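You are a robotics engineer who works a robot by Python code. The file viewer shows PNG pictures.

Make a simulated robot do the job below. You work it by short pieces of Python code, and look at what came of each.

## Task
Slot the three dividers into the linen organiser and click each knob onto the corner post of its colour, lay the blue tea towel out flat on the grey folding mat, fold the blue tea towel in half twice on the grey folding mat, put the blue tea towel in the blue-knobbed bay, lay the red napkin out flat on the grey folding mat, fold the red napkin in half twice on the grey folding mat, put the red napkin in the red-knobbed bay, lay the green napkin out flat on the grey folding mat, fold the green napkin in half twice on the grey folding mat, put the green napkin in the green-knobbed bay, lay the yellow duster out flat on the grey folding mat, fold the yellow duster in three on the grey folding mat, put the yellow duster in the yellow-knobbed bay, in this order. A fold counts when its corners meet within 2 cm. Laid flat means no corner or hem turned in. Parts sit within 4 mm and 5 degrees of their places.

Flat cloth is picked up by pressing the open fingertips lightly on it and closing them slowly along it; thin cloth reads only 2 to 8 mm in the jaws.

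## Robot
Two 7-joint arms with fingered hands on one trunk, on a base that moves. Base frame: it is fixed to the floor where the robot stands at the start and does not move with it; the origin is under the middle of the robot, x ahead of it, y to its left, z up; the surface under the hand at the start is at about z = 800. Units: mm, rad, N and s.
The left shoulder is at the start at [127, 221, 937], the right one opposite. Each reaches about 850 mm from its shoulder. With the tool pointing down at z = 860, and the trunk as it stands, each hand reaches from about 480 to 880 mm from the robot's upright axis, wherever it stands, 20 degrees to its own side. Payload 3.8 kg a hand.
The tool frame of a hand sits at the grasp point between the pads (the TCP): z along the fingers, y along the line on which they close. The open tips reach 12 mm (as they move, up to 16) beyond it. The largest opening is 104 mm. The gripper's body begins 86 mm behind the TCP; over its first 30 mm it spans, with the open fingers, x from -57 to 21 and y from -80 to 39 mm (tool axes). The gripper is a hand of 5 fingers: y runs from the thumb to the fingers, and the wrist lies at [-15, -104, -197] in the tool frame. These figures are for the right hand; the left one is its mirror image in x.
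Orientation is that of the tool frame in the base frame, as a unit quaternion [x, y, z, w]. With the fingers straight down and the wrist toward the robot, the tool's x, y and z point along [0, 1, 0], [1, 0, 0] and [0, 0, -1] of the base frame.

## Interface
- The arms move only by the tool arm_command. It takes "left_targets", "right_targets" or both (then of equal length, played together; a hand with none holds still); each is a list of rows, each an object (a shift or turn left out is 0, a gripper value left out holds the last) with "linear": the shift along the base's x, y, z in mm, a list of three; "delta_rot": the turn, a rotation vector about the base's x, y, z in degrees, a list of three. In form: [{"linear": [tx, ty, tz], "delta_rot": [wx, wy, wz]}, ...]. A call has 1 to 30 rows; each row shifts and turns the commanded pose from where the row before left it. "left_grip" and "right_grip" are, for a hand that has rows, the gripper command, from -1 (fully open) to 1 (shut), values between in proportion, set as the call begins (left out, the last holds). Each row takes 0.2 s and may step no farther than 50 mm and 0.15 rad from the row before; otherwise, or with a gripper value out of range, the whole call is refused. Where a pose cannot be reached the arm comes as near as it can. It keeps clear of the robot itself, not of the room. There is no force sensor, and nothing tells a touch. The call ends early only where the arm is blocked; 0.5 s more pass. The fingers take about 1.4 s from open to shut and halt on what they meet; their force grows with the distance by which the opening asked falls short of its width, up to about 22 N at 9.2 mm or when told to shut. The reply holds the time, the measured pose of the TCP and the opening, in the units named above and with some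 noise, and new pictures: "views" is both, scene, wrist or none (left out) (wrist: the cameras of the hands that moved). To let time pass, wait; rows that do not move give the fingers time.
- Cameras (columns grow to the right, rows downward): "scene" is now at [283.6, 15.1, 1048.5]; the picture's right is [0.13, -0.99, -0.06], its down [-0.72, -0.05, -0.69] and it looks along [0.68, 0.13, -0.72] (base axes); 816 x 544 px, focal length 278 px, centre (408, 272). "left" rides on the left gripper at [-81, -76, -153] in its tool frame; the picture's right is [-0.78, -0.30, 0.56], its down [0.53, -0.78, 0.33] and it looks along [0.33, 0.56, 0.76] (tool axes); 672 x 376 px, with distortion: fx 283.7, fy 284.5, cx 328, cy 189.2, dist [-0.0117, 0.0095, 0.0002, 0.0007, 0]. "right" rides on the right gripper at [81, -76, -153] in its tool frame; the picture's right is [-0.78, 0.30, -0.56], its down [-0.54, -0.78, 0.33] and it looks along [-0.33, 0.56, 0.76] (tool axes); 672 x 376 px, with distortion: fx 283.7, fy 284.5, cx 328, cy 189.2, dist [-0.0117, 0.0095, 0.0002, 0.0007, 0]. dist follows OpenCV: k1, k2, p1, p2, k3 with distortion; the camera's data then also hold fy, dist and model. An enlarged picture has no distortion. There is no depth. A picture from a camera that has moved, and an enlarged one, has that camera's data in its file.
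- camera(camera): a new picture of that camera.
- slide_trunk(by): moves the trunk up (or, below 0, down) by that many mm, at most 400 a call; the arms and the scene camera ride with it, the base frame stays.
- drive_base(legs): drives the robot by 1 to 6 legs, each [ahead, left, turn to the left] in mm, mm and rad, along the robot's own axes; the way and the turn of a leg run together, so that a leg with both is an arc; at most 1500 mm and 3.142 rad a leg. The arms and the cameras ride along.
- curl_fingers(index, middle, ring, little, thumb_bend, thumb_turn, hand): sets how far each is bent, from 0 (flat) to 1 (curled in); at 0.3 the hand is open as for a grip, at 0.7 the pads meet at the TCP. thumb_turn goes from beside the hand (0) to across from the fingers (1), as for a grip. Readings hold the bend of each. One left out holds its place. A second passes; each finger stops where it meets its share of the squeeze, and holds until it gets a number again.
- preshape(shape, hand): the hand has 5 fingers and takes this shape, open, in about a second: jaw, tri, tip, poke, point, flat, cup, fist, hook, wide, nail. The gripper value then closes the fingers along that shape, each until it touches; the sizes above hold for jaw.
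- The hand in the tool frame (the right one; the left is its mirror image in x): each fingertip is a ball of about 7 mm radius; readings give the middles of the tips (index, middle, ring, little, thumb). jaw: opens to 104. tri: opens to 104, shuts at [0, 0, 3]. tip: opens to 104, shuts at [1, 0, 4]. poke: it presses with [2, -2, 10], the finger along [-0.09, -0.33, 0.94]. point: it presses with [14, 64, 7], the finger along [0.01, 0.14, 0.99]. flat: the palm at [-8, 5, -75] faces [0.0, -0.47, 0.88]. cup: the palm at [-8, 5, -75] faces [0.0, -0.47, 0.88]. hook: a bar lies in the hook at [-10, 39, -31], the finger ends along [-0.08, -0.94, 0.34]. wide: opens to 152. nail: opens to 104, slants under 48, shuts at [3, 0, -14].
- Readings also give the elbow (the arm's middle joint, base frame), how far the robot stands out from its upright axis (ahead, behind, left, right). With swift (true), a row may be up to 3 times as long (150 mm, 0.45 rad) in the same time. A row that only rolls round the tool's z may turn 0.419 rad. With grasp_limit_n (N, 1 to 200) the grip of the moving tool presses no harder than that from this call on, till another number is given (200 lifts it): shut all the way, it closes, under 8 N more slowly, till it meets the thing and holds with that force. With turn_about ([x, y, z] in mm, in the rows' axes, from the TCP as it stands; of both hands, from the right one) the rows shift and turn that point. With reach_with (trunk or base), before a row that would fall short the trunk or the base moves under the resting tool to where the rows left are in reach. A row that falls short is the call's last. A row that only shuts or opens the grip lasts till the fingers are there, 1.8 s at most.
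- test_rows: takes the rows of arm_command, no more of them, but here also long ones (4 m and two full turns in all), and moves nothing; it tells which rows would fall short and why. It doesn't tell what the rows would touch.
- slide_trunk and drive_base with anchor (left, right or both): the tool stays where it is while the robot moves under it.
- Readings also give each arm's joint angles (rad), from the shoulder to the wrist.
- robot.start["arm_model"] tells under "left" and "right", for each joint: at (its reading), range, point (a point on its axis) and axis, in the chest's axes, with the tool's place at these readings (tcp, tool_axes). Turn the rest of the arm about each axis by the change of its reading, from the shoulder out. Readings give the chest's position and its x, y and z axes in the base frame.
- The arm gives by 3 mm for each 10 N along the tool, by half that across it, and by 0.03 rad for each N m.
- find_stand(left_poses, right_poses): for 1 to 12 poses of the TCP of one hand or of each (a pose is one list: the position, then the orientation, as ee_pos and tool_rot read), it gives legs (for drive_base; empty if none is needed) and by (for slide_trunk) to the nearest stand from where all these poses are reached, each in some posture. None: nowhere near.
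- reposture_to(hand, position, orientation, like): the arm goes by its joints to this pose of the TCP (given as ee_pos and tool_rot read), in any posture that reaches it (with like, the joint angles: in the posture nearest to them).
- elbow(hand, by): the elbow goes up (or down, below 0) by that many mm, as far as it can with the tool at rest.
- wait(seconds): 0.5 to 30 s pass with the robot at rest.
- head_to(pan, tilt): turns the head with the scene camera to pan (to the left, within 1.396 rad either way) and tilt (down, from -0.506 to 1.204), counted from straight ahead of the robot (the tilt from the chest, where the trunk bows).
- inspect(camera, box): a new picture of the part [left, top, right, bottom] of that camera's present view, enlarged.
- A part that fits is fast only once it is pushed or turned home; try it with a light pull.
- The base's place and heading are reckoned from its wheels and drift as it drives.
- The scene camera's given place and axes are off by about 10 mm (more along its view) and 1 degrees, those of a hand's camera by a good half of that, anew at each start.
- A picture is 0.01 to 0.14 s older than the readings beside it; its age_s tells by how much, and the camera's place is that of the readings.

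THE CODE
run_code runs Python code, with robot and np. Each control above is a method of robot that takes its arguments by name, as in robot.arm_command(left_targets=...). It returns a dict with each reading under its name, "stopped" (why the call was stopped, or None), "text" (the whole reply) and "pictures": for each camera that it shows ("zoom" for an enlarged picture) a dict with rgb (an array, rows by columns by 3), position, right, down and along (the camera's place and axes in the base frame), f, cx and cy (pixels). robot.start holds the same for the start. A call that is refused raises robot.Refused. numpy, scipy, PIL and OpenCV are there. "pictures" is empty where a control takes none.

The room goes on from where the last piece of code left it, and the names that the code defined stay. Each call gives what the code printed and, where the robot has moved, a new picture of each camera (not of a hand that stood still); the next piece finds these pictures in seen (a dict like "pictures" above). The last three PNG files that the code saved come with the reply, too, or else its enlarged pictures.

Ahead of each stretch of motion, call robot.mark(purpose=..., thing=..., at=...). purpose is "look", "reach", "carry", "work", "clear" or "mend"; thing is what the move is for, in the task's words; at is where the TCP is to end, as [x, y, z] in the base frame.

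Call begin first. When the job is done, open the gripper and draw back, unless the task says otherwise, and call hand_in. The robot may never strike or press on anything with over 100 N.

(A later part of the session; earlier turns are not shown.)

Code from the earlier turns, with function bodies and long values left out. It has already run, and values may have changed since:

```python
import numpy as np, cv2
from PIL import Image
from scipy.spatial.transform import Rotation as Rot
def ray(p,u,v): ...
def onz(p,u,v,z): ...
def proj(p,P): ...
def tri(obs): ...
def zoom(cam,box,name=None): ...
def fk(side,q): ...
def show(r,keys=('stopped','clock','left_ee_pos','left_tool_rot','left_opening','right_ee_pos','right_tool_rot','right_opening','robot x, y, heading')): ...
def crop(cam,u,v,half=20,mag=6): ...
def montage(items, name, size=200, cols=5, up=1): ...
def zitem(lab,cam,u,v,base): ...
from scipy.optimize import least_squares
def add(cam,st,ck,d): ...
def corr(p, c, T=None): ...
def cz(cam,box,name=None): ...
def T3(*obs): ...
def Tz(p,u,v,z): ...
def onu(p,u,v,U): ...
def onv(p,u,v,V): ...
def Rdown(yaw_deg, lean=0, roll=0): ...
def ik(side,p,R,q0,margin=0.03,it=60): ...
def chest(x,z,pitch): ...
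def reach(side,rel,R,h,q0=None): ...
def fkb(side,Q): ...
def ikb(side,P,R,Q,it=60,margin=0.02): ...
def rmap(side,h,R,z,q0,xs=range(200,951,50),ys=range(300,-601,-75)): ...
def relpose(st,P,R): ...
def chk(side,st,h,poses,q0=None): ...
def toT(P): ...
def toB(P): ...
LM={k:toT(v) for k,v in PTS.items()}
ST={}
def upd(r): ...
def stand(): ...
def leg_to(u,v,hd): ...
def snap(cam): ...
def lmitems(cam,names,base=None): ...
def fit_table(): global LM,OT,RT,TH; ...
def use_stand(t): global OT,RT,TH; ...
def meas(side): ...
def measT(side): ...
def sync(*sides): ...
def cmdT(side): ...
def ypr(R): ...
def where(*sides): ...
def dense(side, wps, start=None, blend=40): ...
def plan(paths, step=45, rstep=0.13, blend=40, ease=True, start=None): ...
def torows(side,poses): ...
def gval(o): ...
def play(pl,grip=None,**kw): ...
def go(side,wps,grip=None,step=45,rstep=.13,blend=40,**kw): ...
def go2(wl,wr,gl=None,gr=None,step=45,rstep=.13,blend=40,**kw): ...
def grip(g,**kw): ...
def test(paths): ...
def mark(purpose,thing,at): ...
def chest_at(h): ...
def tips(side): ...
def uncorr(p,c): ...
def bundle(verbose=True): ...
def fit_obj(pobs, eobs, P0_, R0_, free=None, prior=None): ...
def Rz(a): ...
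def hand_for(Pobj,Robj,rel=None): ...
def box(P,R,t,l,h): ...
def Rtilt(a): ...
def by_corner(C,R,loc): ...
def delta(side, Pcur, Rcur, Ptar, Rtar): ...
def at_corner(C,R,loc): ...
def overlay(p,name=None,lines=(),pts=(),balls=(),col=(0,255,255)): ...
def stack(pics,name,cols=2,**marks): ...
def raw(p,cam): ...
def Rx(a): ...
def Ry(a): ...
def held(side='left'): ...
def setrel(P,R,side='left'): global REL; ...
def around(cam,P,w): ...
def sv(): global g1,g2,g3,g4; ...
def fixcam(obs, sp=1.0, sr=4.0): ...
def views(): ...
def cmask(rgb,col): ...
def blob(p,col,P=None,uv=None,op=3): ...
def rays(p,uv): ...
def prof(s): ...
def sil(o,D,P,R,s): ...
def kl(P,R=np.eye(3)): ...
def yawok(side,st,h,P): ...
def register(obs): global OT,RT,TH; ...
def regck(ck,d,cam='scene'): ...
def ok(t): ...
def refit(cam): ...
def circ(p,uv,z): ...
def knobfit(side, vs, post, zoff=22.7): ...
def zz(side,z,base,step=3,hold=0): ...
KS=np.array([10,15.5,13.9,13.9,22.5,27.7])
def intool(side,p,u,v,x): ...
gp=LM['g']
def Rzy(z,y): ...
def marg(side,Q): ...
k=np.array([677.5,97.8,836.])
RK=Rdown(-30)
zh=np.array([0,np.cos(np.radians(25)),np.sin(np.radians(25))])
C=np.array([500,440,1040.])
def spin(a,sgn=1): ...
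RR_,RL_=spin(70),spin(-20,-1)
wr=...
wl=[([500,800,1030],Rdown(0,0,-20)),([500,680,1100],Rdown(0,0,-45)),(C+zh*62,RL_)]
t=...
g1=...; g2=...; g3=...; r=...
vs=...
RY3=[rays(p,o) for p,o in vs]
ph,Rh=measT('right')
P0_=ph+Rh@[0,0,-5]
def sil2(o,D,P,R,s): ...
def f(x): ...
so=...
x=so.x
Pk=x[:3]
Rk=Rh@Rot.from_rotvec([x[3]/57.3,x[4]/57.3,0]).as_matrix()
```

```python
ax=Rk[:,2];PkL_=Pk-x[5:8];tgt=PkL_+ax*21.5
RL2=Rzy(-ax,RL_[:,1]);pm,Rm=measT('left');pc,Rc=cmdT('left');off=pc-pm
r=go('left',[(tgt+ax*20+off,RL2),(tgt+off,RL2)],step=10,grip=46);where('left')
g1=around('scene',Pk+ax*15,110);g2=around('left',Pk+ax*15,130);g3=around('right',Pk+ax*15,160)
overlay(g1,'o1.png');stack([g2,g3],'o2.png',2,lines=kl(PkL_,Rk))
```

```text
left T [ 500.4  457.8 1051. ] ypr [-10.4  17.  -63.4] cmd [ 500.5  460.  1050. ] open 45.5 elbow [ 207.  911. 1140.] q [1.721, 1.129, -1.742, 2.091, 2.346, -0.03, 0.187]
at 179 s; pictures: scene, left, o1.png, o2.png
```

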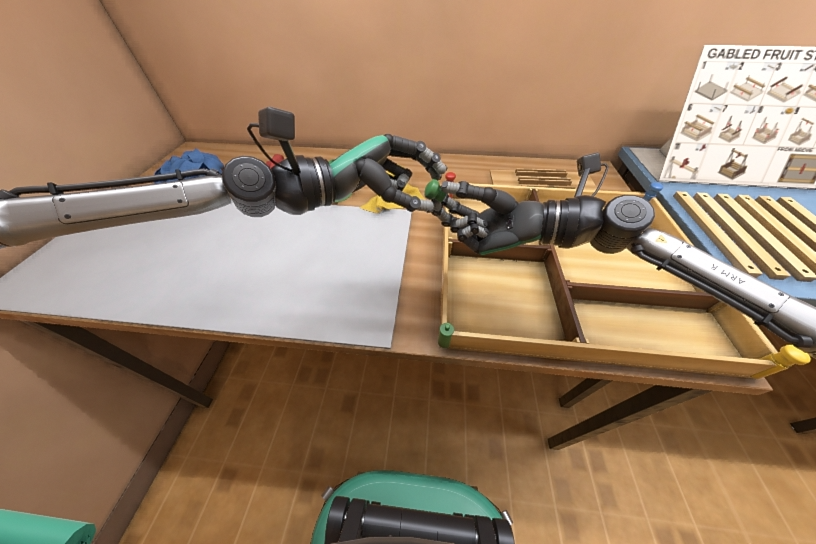

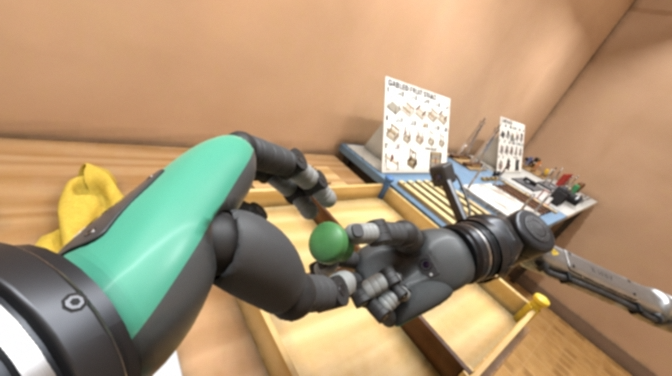

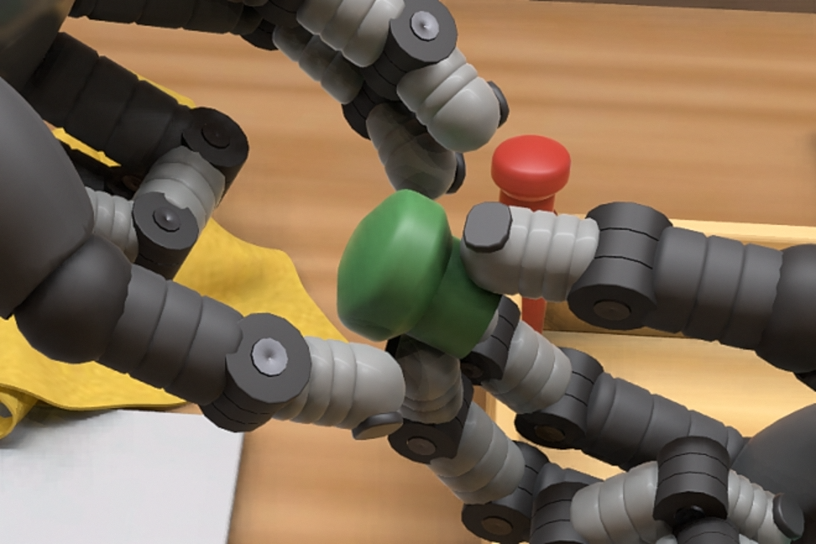

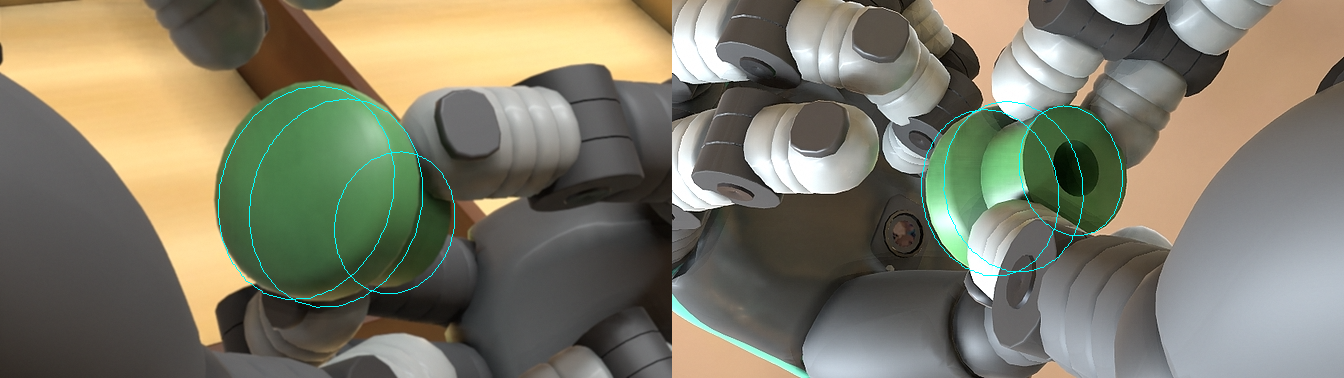

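```python
r=grip({'left':0},grasp_limit_n=10);print(r['left_opening'],r['left_fingertips'],r['right_opening'])
g1=around('scene',Pk+ax*15,110);g2=around('left',Pk+ax*15,130);g3=around('right',Pk+ax*15,160)
overlay(g1,'o1.png');stack([g2,g3],'o2.png',2)
```

```text
17.0 [[-9.8, 13.8, 4.3], [8.8, 16.2, 3.3], [24.5, -5.8, -58.6], [36.5, -8.4, -64.1], [-0.3, -21.3, 2.3]] 13.7
at 181 s; pictures: scene, left, o1.png, o2.png
```

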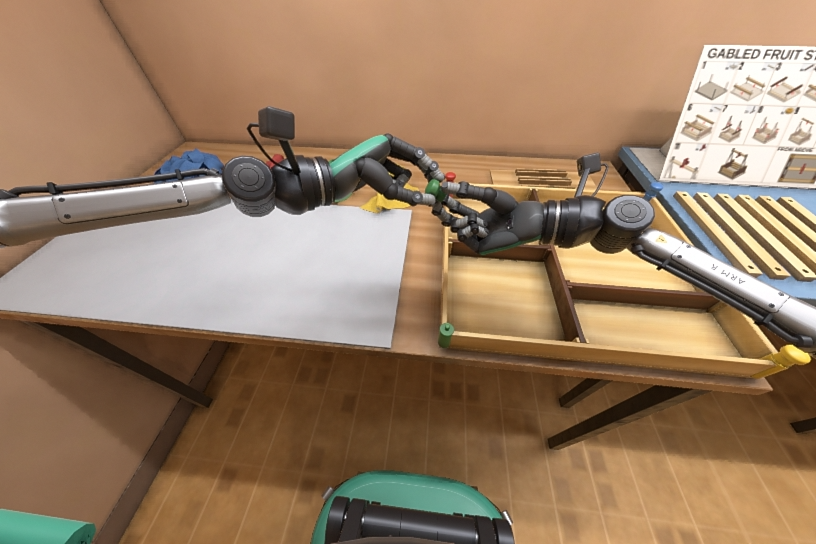

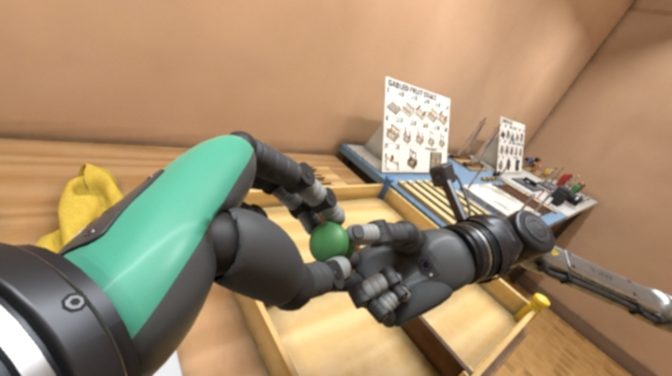

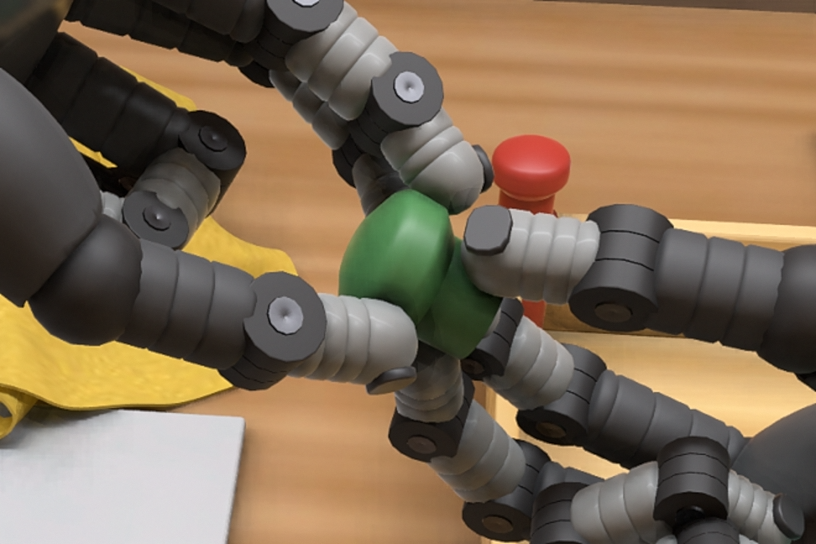

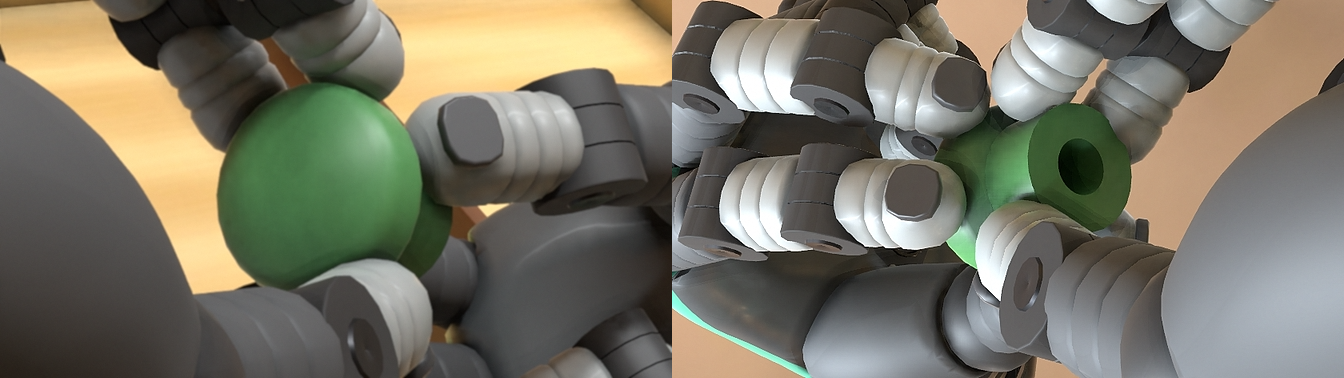

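```python
r=grip({'right':36})
r=go('right',[(C-zh*45,None)],step=20);print(r['left_opening'],r['left_fingertips'])
pm,Rm=measT('left');g1=around('scene',pm,110);g2=around('left',pm,130);g3=around('right',pm,130)
overlay(g1,'o1.png');stack([g2,g3],'o2.png',2)
```

```text
16.6 [[-8.5, 13.2, 5.0], [9.6, 15.1, 5.0], [25.0, -5.1, -66.5], [36.5, -4.5, -69.8], [-0.9, -20.0, 3.0]]
at 184 s; pictures: scene, right, o1.png, o2.png
```

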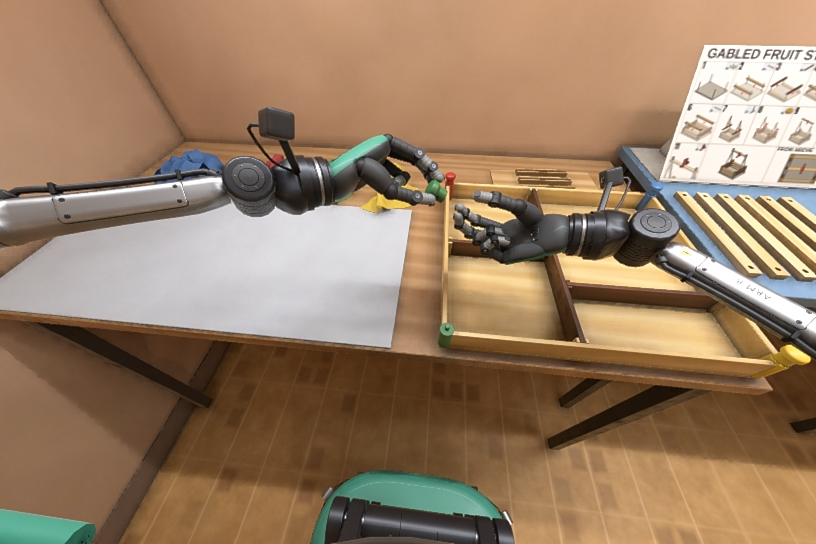

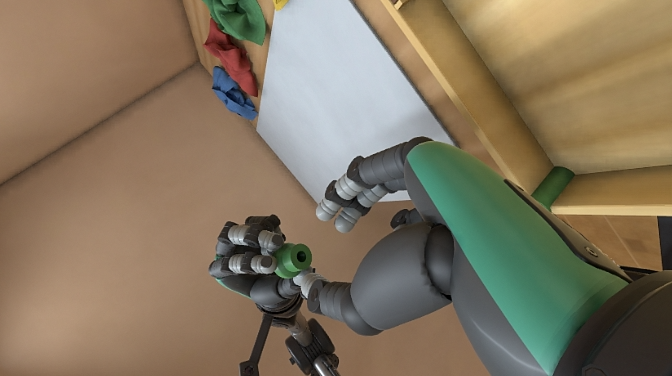

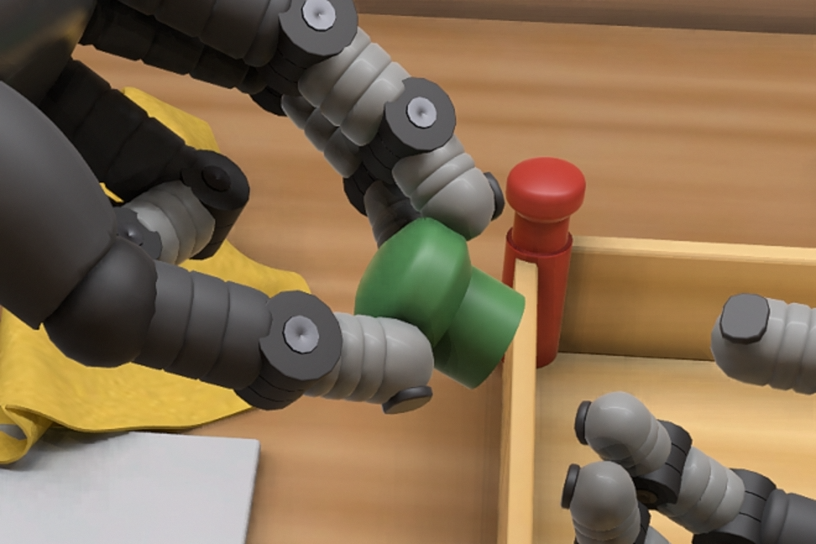

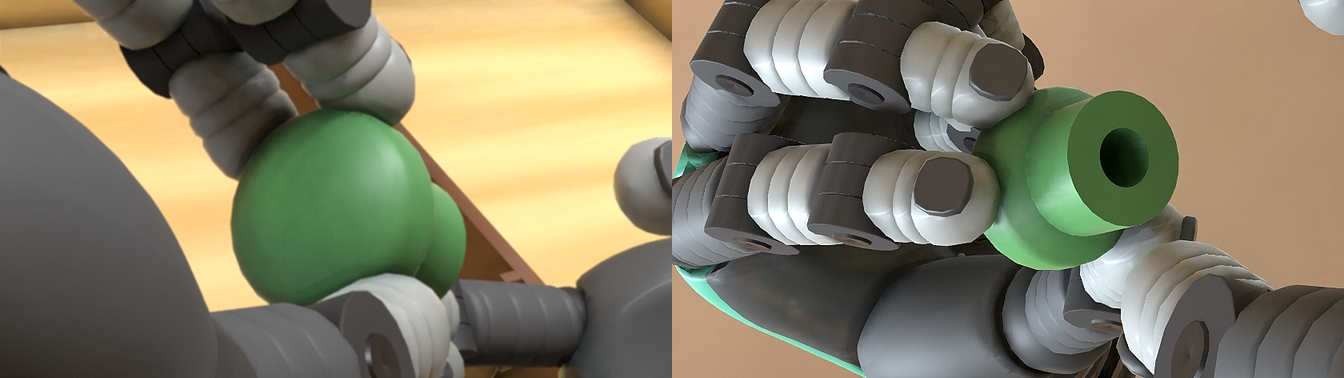

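```python
RK=Rdown(-85)
wl=[([470,470,1020],Rdown(-45,5,-30)),(gp+[5,5,85],RK),(gp+[0,0,32],RK)]
wr=[([530,300,1040],Rot.from_rotvec(np.radians(25)*np.array([0,1,0])).as_matrix()@Rzy([0,1,-.2],[1,0,0])),([540,200,1020],Rdown(-10,0,30)),([540,130,1000],Rdown(-10))]
t=test({'left':wl+[(gp+[0,0,5],None)],'right':wr+[(None,None)]})
if ok(t):
    mark('carry','green knob',gp+[0,0,32])
    r=go2(wl,wr,blend=40);where();print(r['left_fingertips'])
    g1=around('scene',gp+[0,0,12],70);g2=around('left',gp+[0,0,18],130);stack([g1,g2],'o1.png',2)
```

```text
every row is in reach
left T [387.7 415.7 899.6] ypr [-84.9  -0.    0.1] cmd [390.  416.  899.7] open 16.2 elbow [ 294.  821. 1184.] q [1.918, 0.686, -1.92, 2.065, 1.738, -0.667, -0.213]
right T [ 539.9  130.6 1001.8] ypr [-10.1  -0.2   0.1] cmd [ 540.  130. 1000.] open 35.4 elbow [ 174.  -54. 1119.] q [1.395, 1.237, -1.044, 1.972, -2.07, 1.391, -2.276]
[[-8.5, 13.2, 5.0], [9.6, 15.1, 5.0], [25.0, -5.1, -66.5], [36.5, -4.5, -69.8], [-0.3, -20.0, 2.3]]
at 188 s; pictures: scene, right, left, o1.png
```

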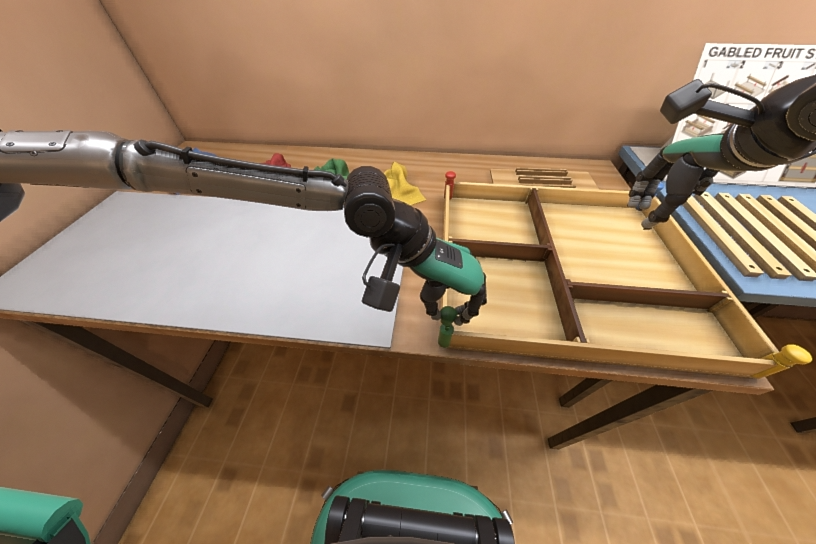

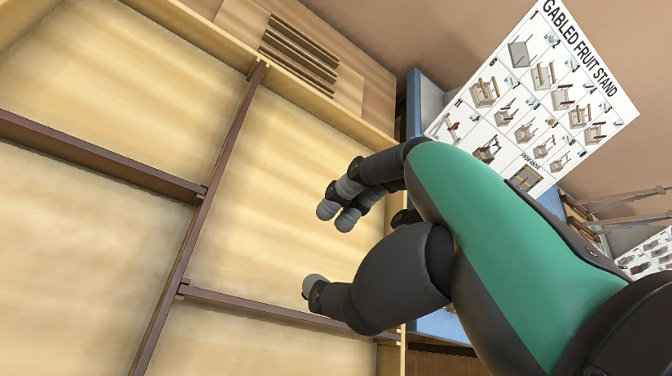

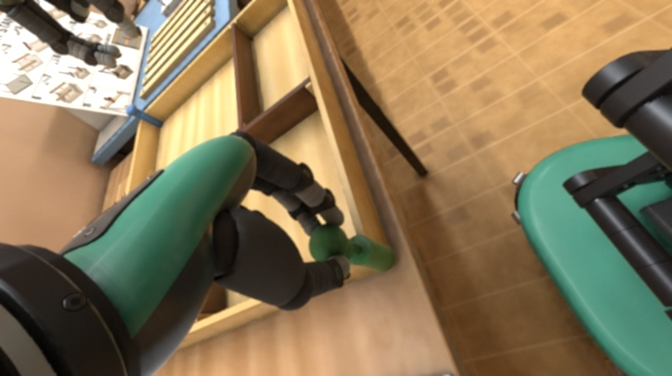

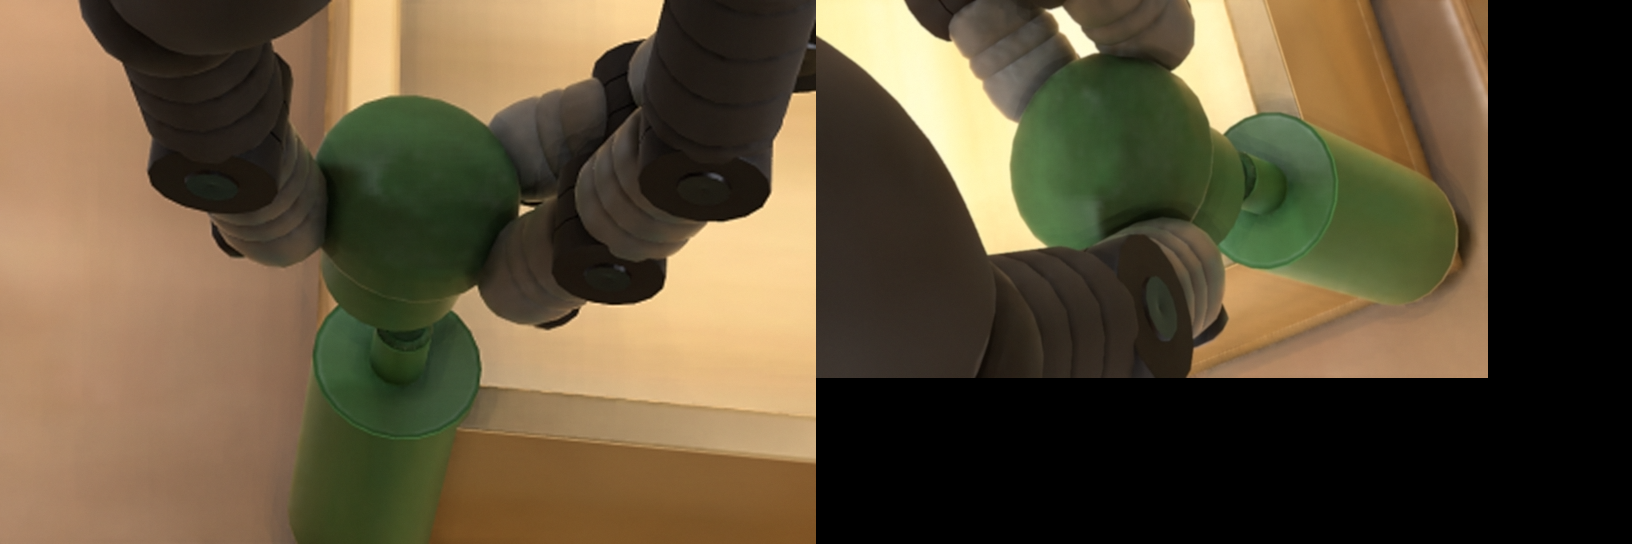

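```python
Pk,Rk=knobfit('left',[(g1,[(323,262),(330,292),(352,318),(395,332),(430,325),(453,305),(330,135),(360,105),(410,95),(455,106),(487,128),(518,185),(470,287)],[(313,355),(320,325),(335,305),(465,325),(481,365),(472,405),(445,430),(405,438),(360,425),(325,392)]),
(g2,[(428,180),(423,155),(408,135),(425,210),(415,232),(194,168),(200,130),(203,205),(228,240),(255,70),(300,55),(370,85),(388,110)],[(412,130),(450,113),(485,121),(512,148),(522,185),(512,228),(485,258),(450,268),(420,262)])],gp,22)
stack([g1,g2],'o1.png',2,lines=kl(Pk,Rk))
```

```text
post seen [389.27 416.22] r 12.0
 post seen [386.31 411.9 ] r 11.9
knob base [394.26 418.39 877.08] minus pin [4.23 2.36 9.35] tilt x,y [ 0.57 -3.46] rms 0.34 in hand [ 6.69 -2.12 22.54]
at 188 s; pictures: o1.png
```

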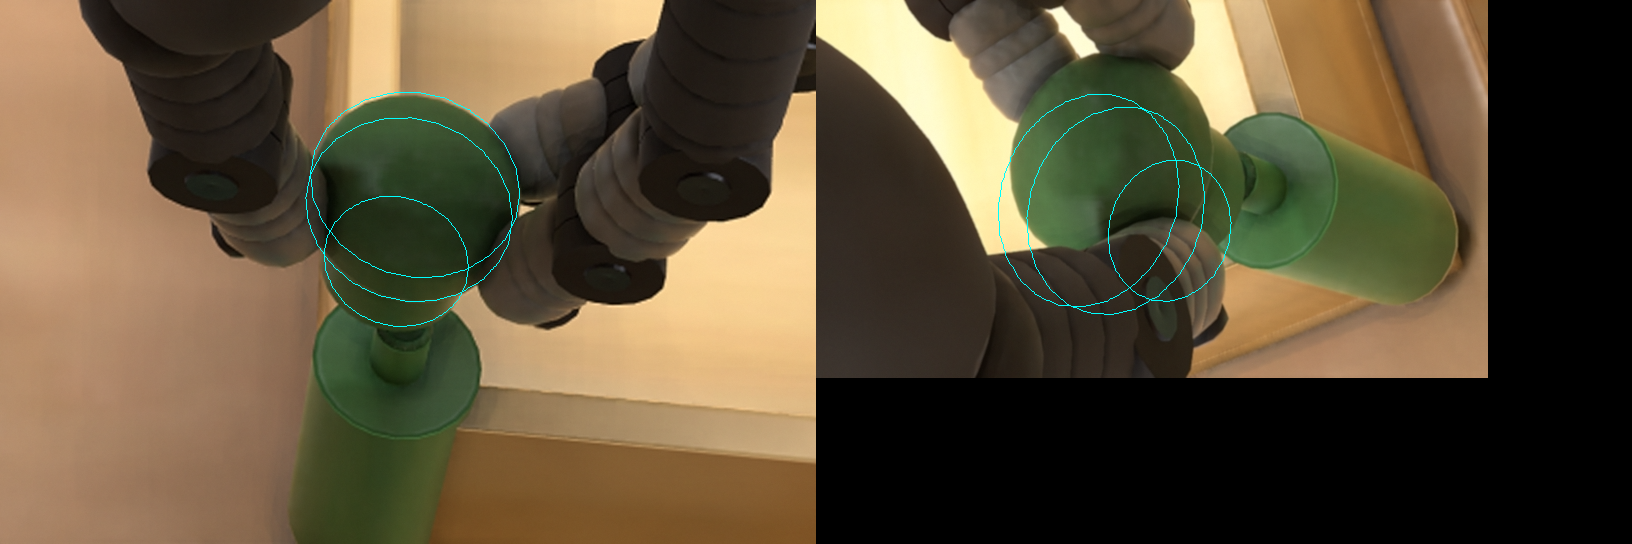

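```python
mark('work','green knob',gp+[0,0,13])
pm,Rm=measT('left');dR=Rk.T
pc,Rc=cmdT('left');hand_true=Pk+np.array([-1.5,0,22.5])
newP=np.array([gp[0],gp[1],872])+dR@(hand_true-Pk)+(pc-hand_true)
r=go('left',[(newP,dR@Rc)],step=4,rstep=.04);where('left')
g1=around('scene',gp+[0,0,8],70)
r=go('left',[(newP+[0,0,-8],None)],step=2.5);where('left')
g3=around('scene',gp+[0,0,8],70);g4=around('left',gp+[0,0,10],130);stack([g1,g3],'o1.png',2,lines=kl([gp[0],gp[1],863])[:1]);overlay(g4,'o2.png');
```

```text
left T [384.2 412.9 893.9] ypr [-84.9   0.5  -3.5] cmd [387.2 413.9 894.7] open 16.2 elbow [ 297.  820. 1172.] q [1.874, 0.679, -1.897, 2.026, 1.813, -0.682, -0.269]
left T [385.7 414.1 887.3] ypr [-84.9   0.5  -3.5] cmd [387.2 413.9 886.7] open 15.9 elbow [ 298.  821. 1176.] q [1.861, 0.674, -1.92, 2.018, 1.805, -0.66, -0.281]
at 191 s; pictures: scene, left, o1.png, o2.png
```

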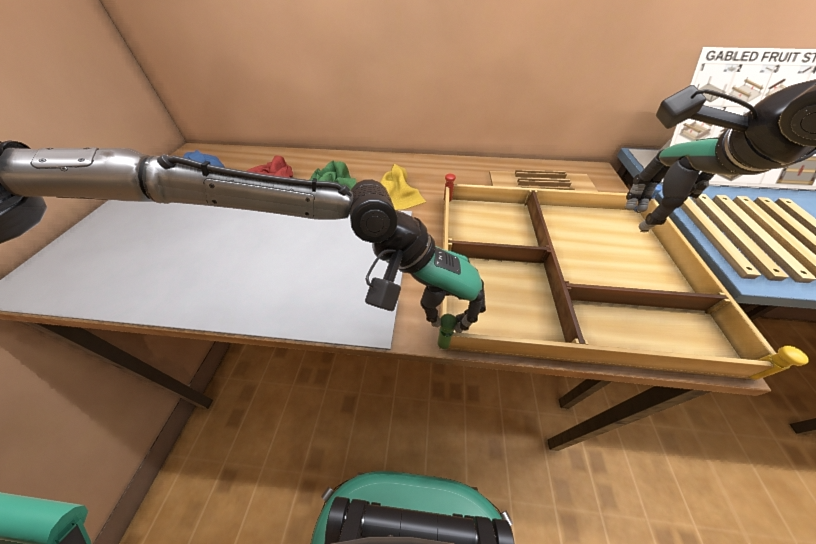

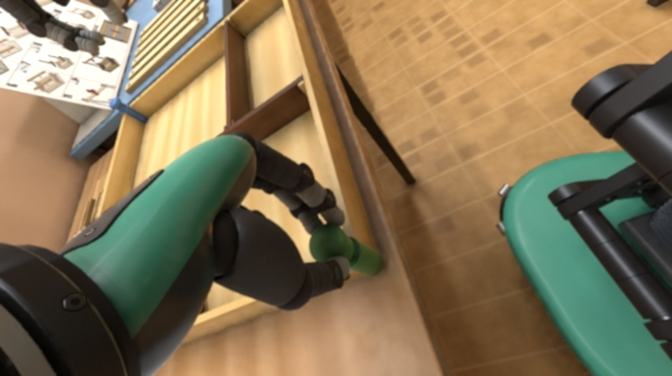

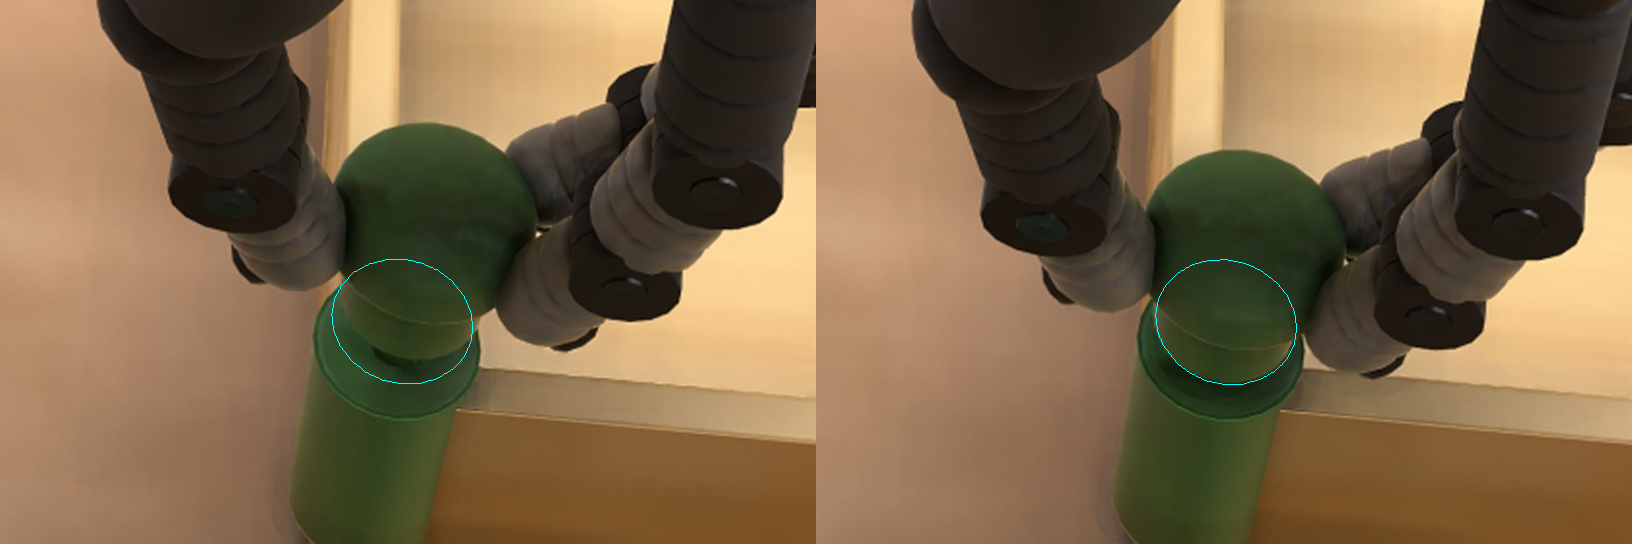

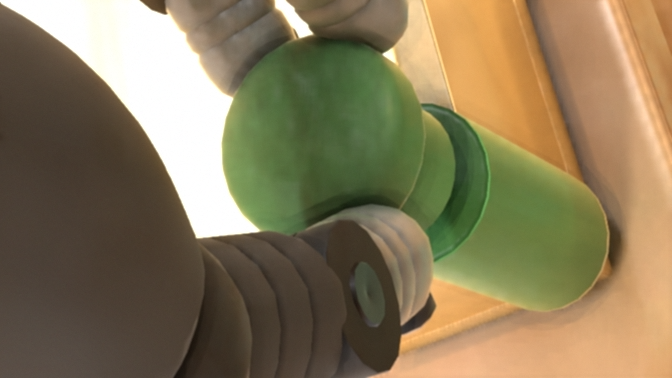

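```python
pl_,_=cmdT('left')
a=plan({'left':[(pl_+[0,0,-13],None)]},step=2.5)['left']
r=play({'left':a+a[-1:]},{'left':0},grasp_limit_n=200);where('left');ga=around('scene',gp+[0,0,8],70)
m=measT('left')[0][2]
r=go('left',[([pl_[0],pl_[1],m],None)],step=4)
r=play({'left':[cmdT('left')]*3},{'left':0},grasp_limit_n=3);g1=around('scene',gp+[0,0,8],70)
r=go('left',[([pl_[0],pl_[1],m+4.5],None)],step=2);where('left');g2=around('scene',gp+[0,0,8],70)
ims=[overlay(p,None,kl([gp[0],gp[1],857.3])[:1]).crop((230,100,630,480)) for p in(ga,g1,g2)];im=Image.new('RGB',(1200,380))
for i,a in enumerate(ims): im.paste(a,(i*400,0))
im.save('o1.png')
```

```text
left T [385.8 413.9 880.5] ypr [-84.9   0.7  -3.3] cmd [387.2 413.9 873.7] open 15.2 elbow [ 298.  819. 1171.] q [1.841, 0.668, -1.925, 2.009, 1.789, -0.646, -0.284]
left T [384.  412.2 884.3] ypr [-85.    0.6  -3.5] cmd [387.2 413.9 885. ] open 17.4 elbow [ 298.  818. 1170.] q [1.848, 0.674, -1.916, 2.016, 1.792, -0.661, -0.278]
at 195 s; pictures: scene, left, o1.png
```

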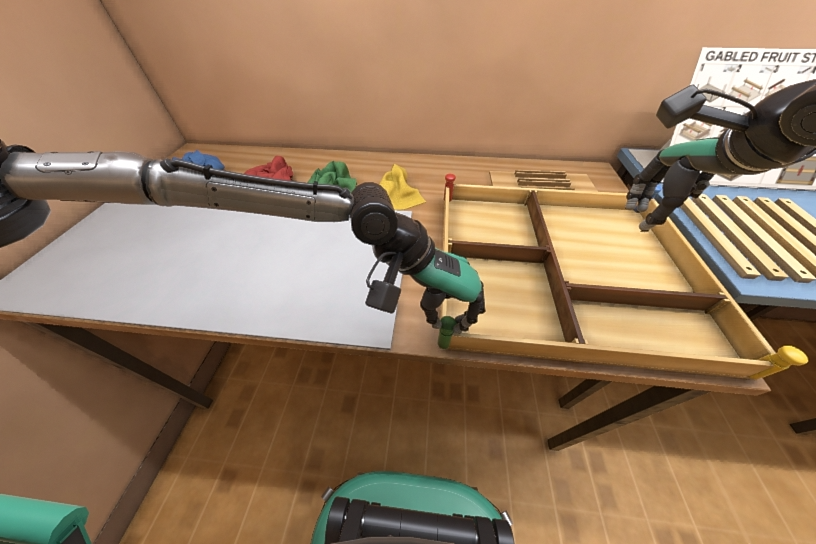

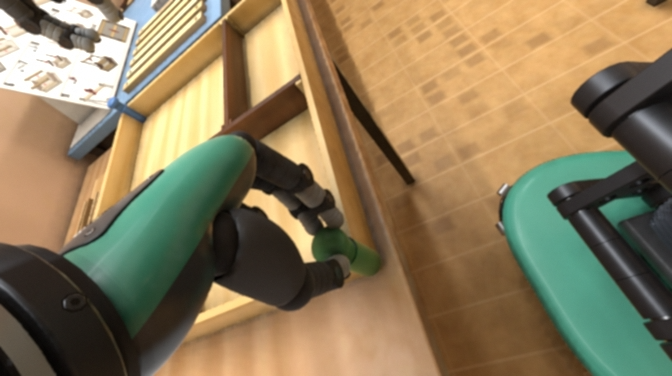

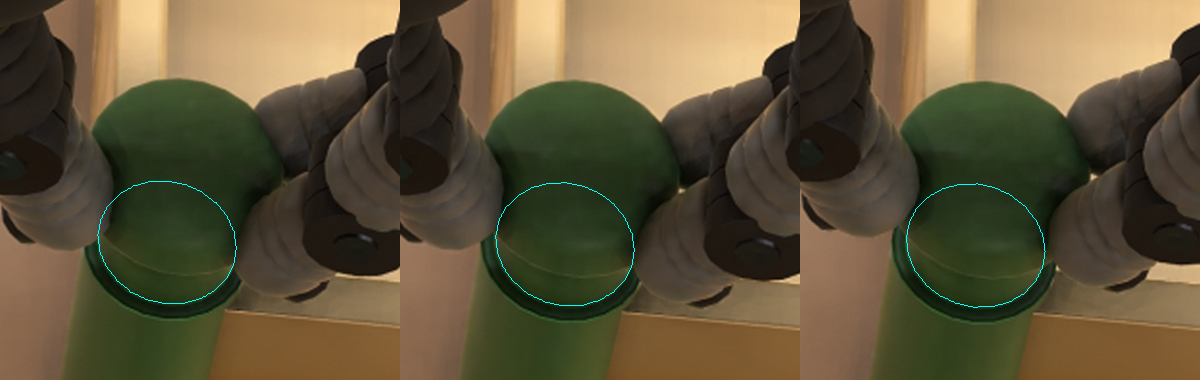

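```python
mark('clear','green knob',[520,640,1020])
r=grip({'left':46},grasp_limit_n=200)
pl_,_=cmdT('left')
r=go('left',[(pl_+[0,0,60],None),([540,600,1060],Rdown(-15))],grip=60,blend=35);where()
sc=snap('scene')
print('wall foot',[Tz(sc,u,v,0) for u,v in((228,343),(190,420),(140,500))])
g1=cz('scene',[0,120,460,426]);overlay(g1,'o1.png',pts=[LM[k] for k in('mnl','mfl','mfr','mnr')])
g2=cz('scene',[60,310,330,490]);overlay(g2,'o2.png');
```

```text
left T [ 539.5  598.7 1060.8] ypr [-15.    0.1   0.2] cmd [ 540.  600. 1060.] open 58.9 elbow [ 215.  879. 1252.] q [2.365, 0.941, -1.997, 1.922, 1.529, -1.051, 0.75]
right T [ 539.1  130.  1000. ] ypr [-10.1  -0.1   0.2] cmd [ 540.  130. 1000.] open 35.4 elbow [ 172.  -50. 1122.] q [1.393, 1.237, -1.044, 1.97, -2.07, 1.391, -2.276]
wall foot [array([ 678.97, 1412.73,    0.  ]), array([ 335.41, 1390.2 ,    0.  ]), array([  75.16, 1410.73,    0.  ])]
at 200 s; pictures: scene, left, o1.png, o2.png
```

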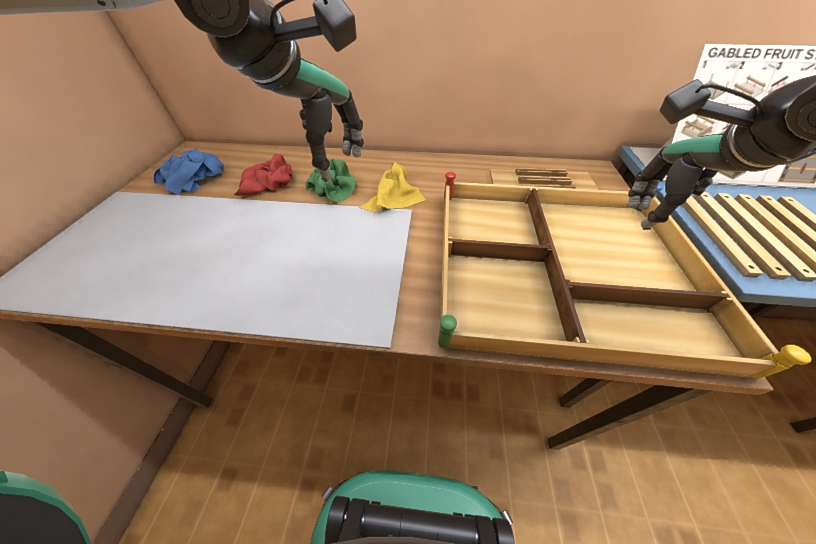

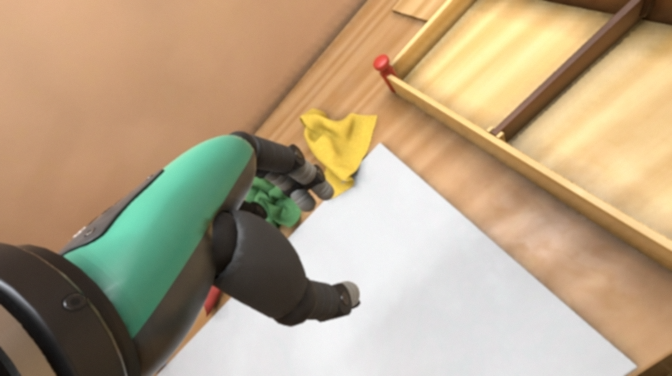

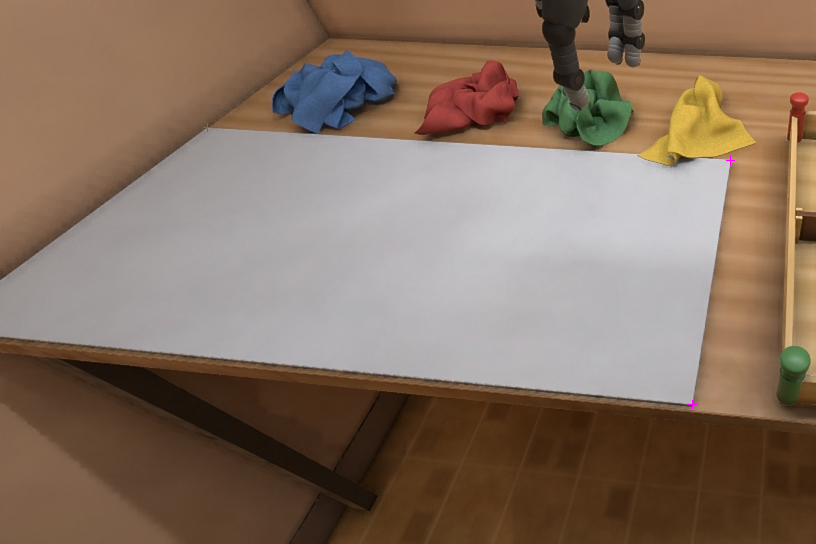

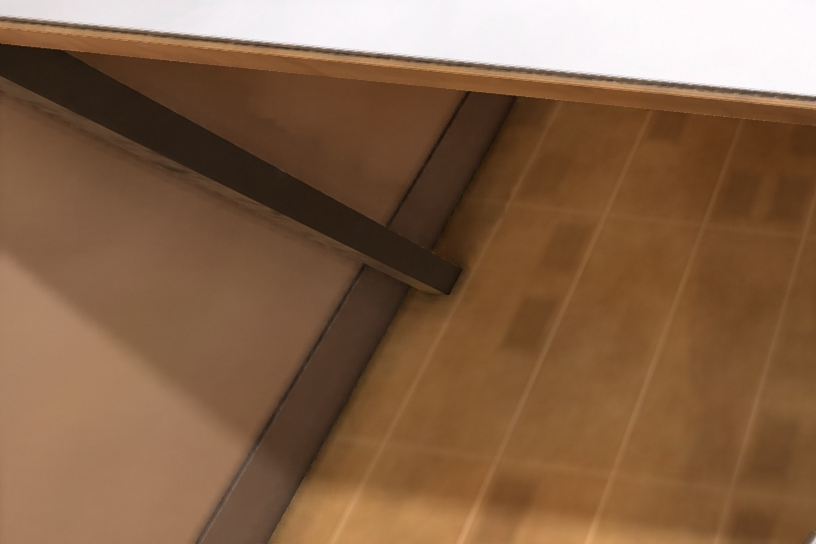

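```python
mark('reach','blue tea towel',[880,1200,900])
r=upd(robot.drive_base(legs=[leg_to(155,800,0)]));sync();print(stand(),r['stands out'])
ckS=montage(lmitems('scene',['mnr','mfr','mnl','mfl']),'m_s.png',size=200,cols=4,up=1)
g1=around('scene',[890,1230,825],130);overlay(g1,'o1.png');
```

```text
[155.67 813.14  -0.26] [607.0, 380.0, 514.0, 563.0]
at 202 s; pictures: scene, right, left, m_s.png, o1.png
```

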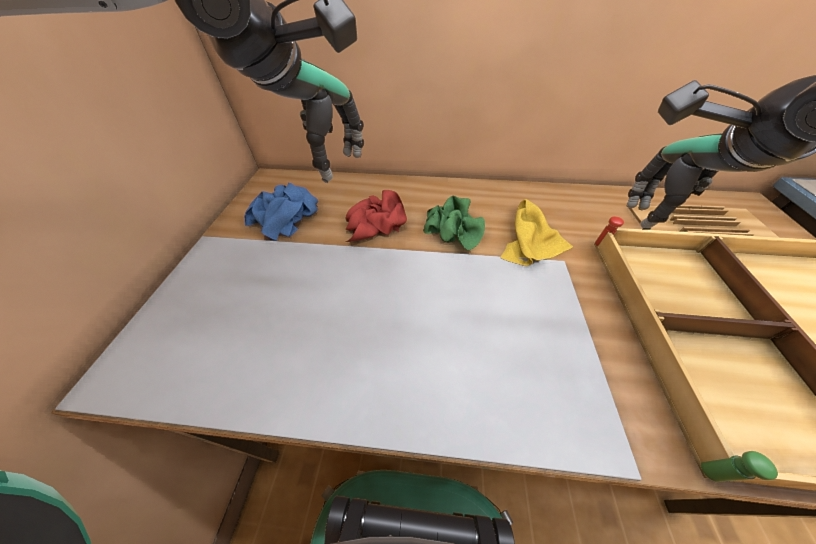

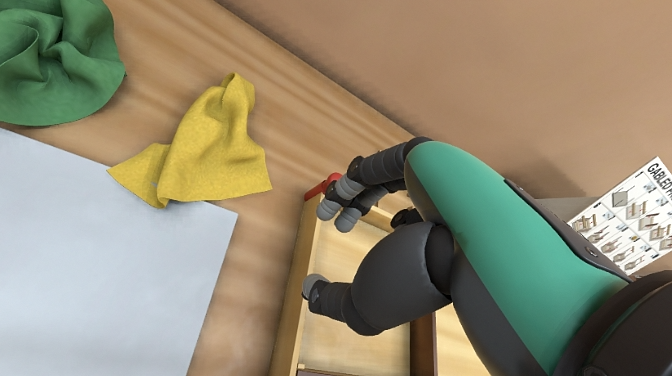

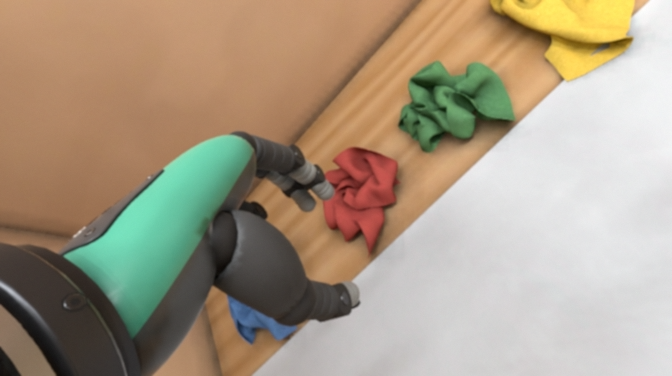

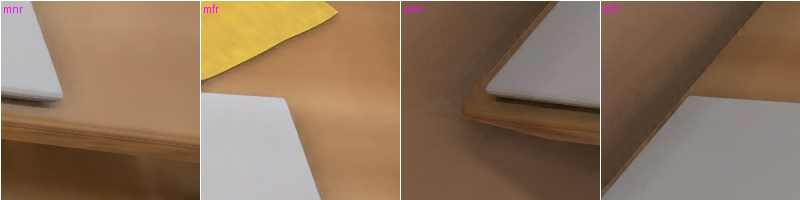

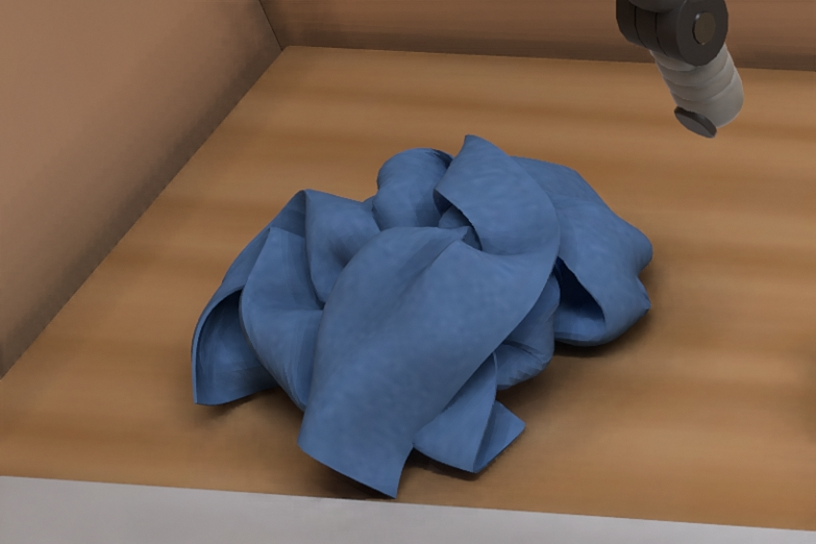

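```python
regck(ckS,dict(mnr=(62,96),mfr=(286,98),mnl=(487,90),mfl=(688,96)))
g1=around('scene',[815,1195,820],65);overlay(g1,'o1.png')
g2=cz('left',[200,275,340,360]);overlay(g2,'o2.png');
print(Tz(g1,408,272,820))
```

```text
shift [ 1.63  6.16 -2.24] res [ 1.2 -0.2 -1.   0.3 -0.7 -0.4  0.5 -0.3] stand [154.76 805.78  -0.13]
[ 815.98 1197.85  820.  ]
at 202 s; pictures: o1.png, o2.png
```

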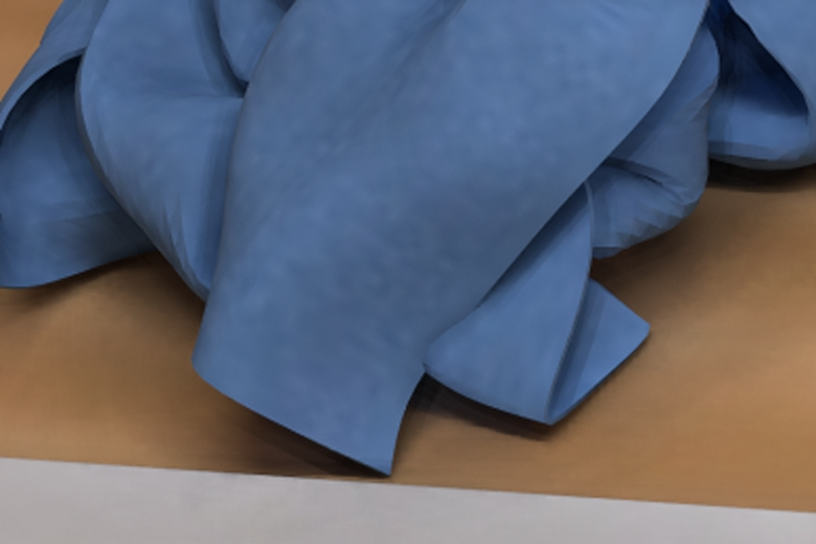

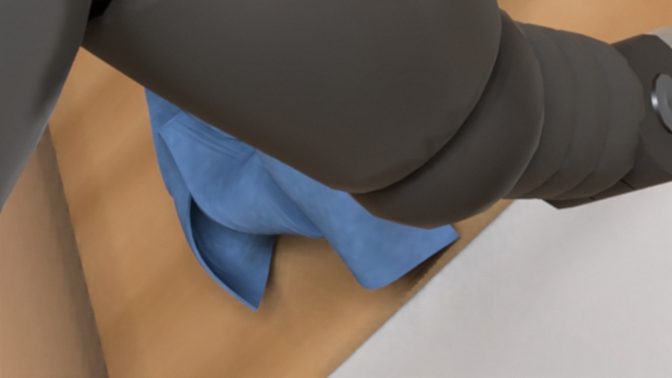

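```python
print('A',T3((g1,390,474),(g2,459,236)),'fold',T3((g1,196,368),(g2,368,288)),'C',T3((g1,5,287),(g2,256,307)))
print('B',Tz(g1,650,328,806),Tz(g1,550,424,806))
for ln_ in(0,20,35,45):
  for yw in(0,20,40):
    print(ln_,yw,end=' ');test({'left':[([760,1170,900],Rdown(yw,ln_)),([800,1195,820],Rdown(yw,ln_))]})
```

```text
A (array([ 776.15, 1190.72,  802.62]), [0.7, 0.7]) fold (array([ 774.35, 1217.82,  829.19]), [1.1, 1.1]) C (array([ 806.5 , 1279.02,  818.18]), [0.6, 0.6])
B [ 819.37 1153.63  806.  ] [ 789.83 1163.15  806.  ]
0 0 every row is in reach
0 20 every row is in reach
0 40 every row is in reach
20 0 every row is in reach
20 20 every row is in reach
20 40 every row is in reach
35 0 every row is in reach
35 20 every row is in reach
35 40 every row is in reach
45 0 every row is in reach
45 20 every row is in reach
45 40 every row is in reach
at 202 s; pictures: scene
```

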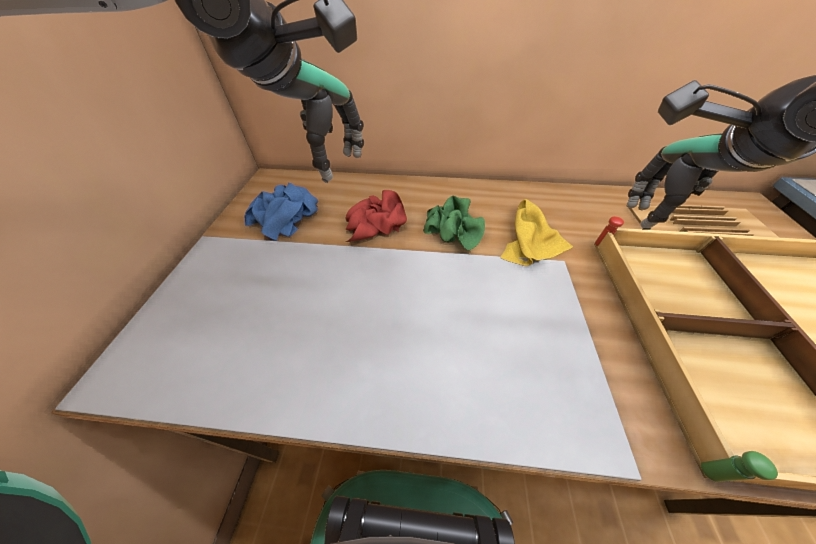

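```python
RA=Rzy([.55,-.1,-.83],[.3,-.9,.3])
wp=[([720,1150,930],Rdown(-45,15,-20)),([748,1200,848],RA)]
t=test({'left':wp+[([760,1200,824],None),([786,1200,822],None)]})
e,Q,el=chk('left',stand(),175,[(w[0],w[1]) for w in wp],np.array(ST['left_joint angles']));print(el+[155,806,0],Q)
if ok(t):
    mark('reach','blue tea towel',[786,1200,822])
    r=go('left',wp,grip=32,blend=50);where('left');print(r['stands out'])
    g1=around('scene',[785,1200,820],80);g2=around('left',[785,1200,820],260)
    stack([g1,g2],'o1.png',2,pts=[[776,1191,803],[774,1218,829]],balls=[(t,7) for t in tips('left')])
```

```text
every row is in reach
[[ 352.53 1280.97 1147.85]
 [ 315.32 1296.56 1110.78]] [[ 1.77  1.14 -1.89  1.15  2.71 -1.08 -1.1 ]
 [ 1.4   1.26 -1.66  1.28  2.84 -0.7  -2.16]]
left T [ 748.7 1201.4  846.8] ypr [-71.3  18.   29.2] cmd [ 748. 1200.  848.] open 29.7 elbow [ 311. 1295. 1093.] q [1.211, 1.279, -1.389, 1.288, 2.702, -0.726, -2.07]
[620.0, 380.0, 582.0, 561.0]
at 205 s; pictures: scene, left, o1.png
```

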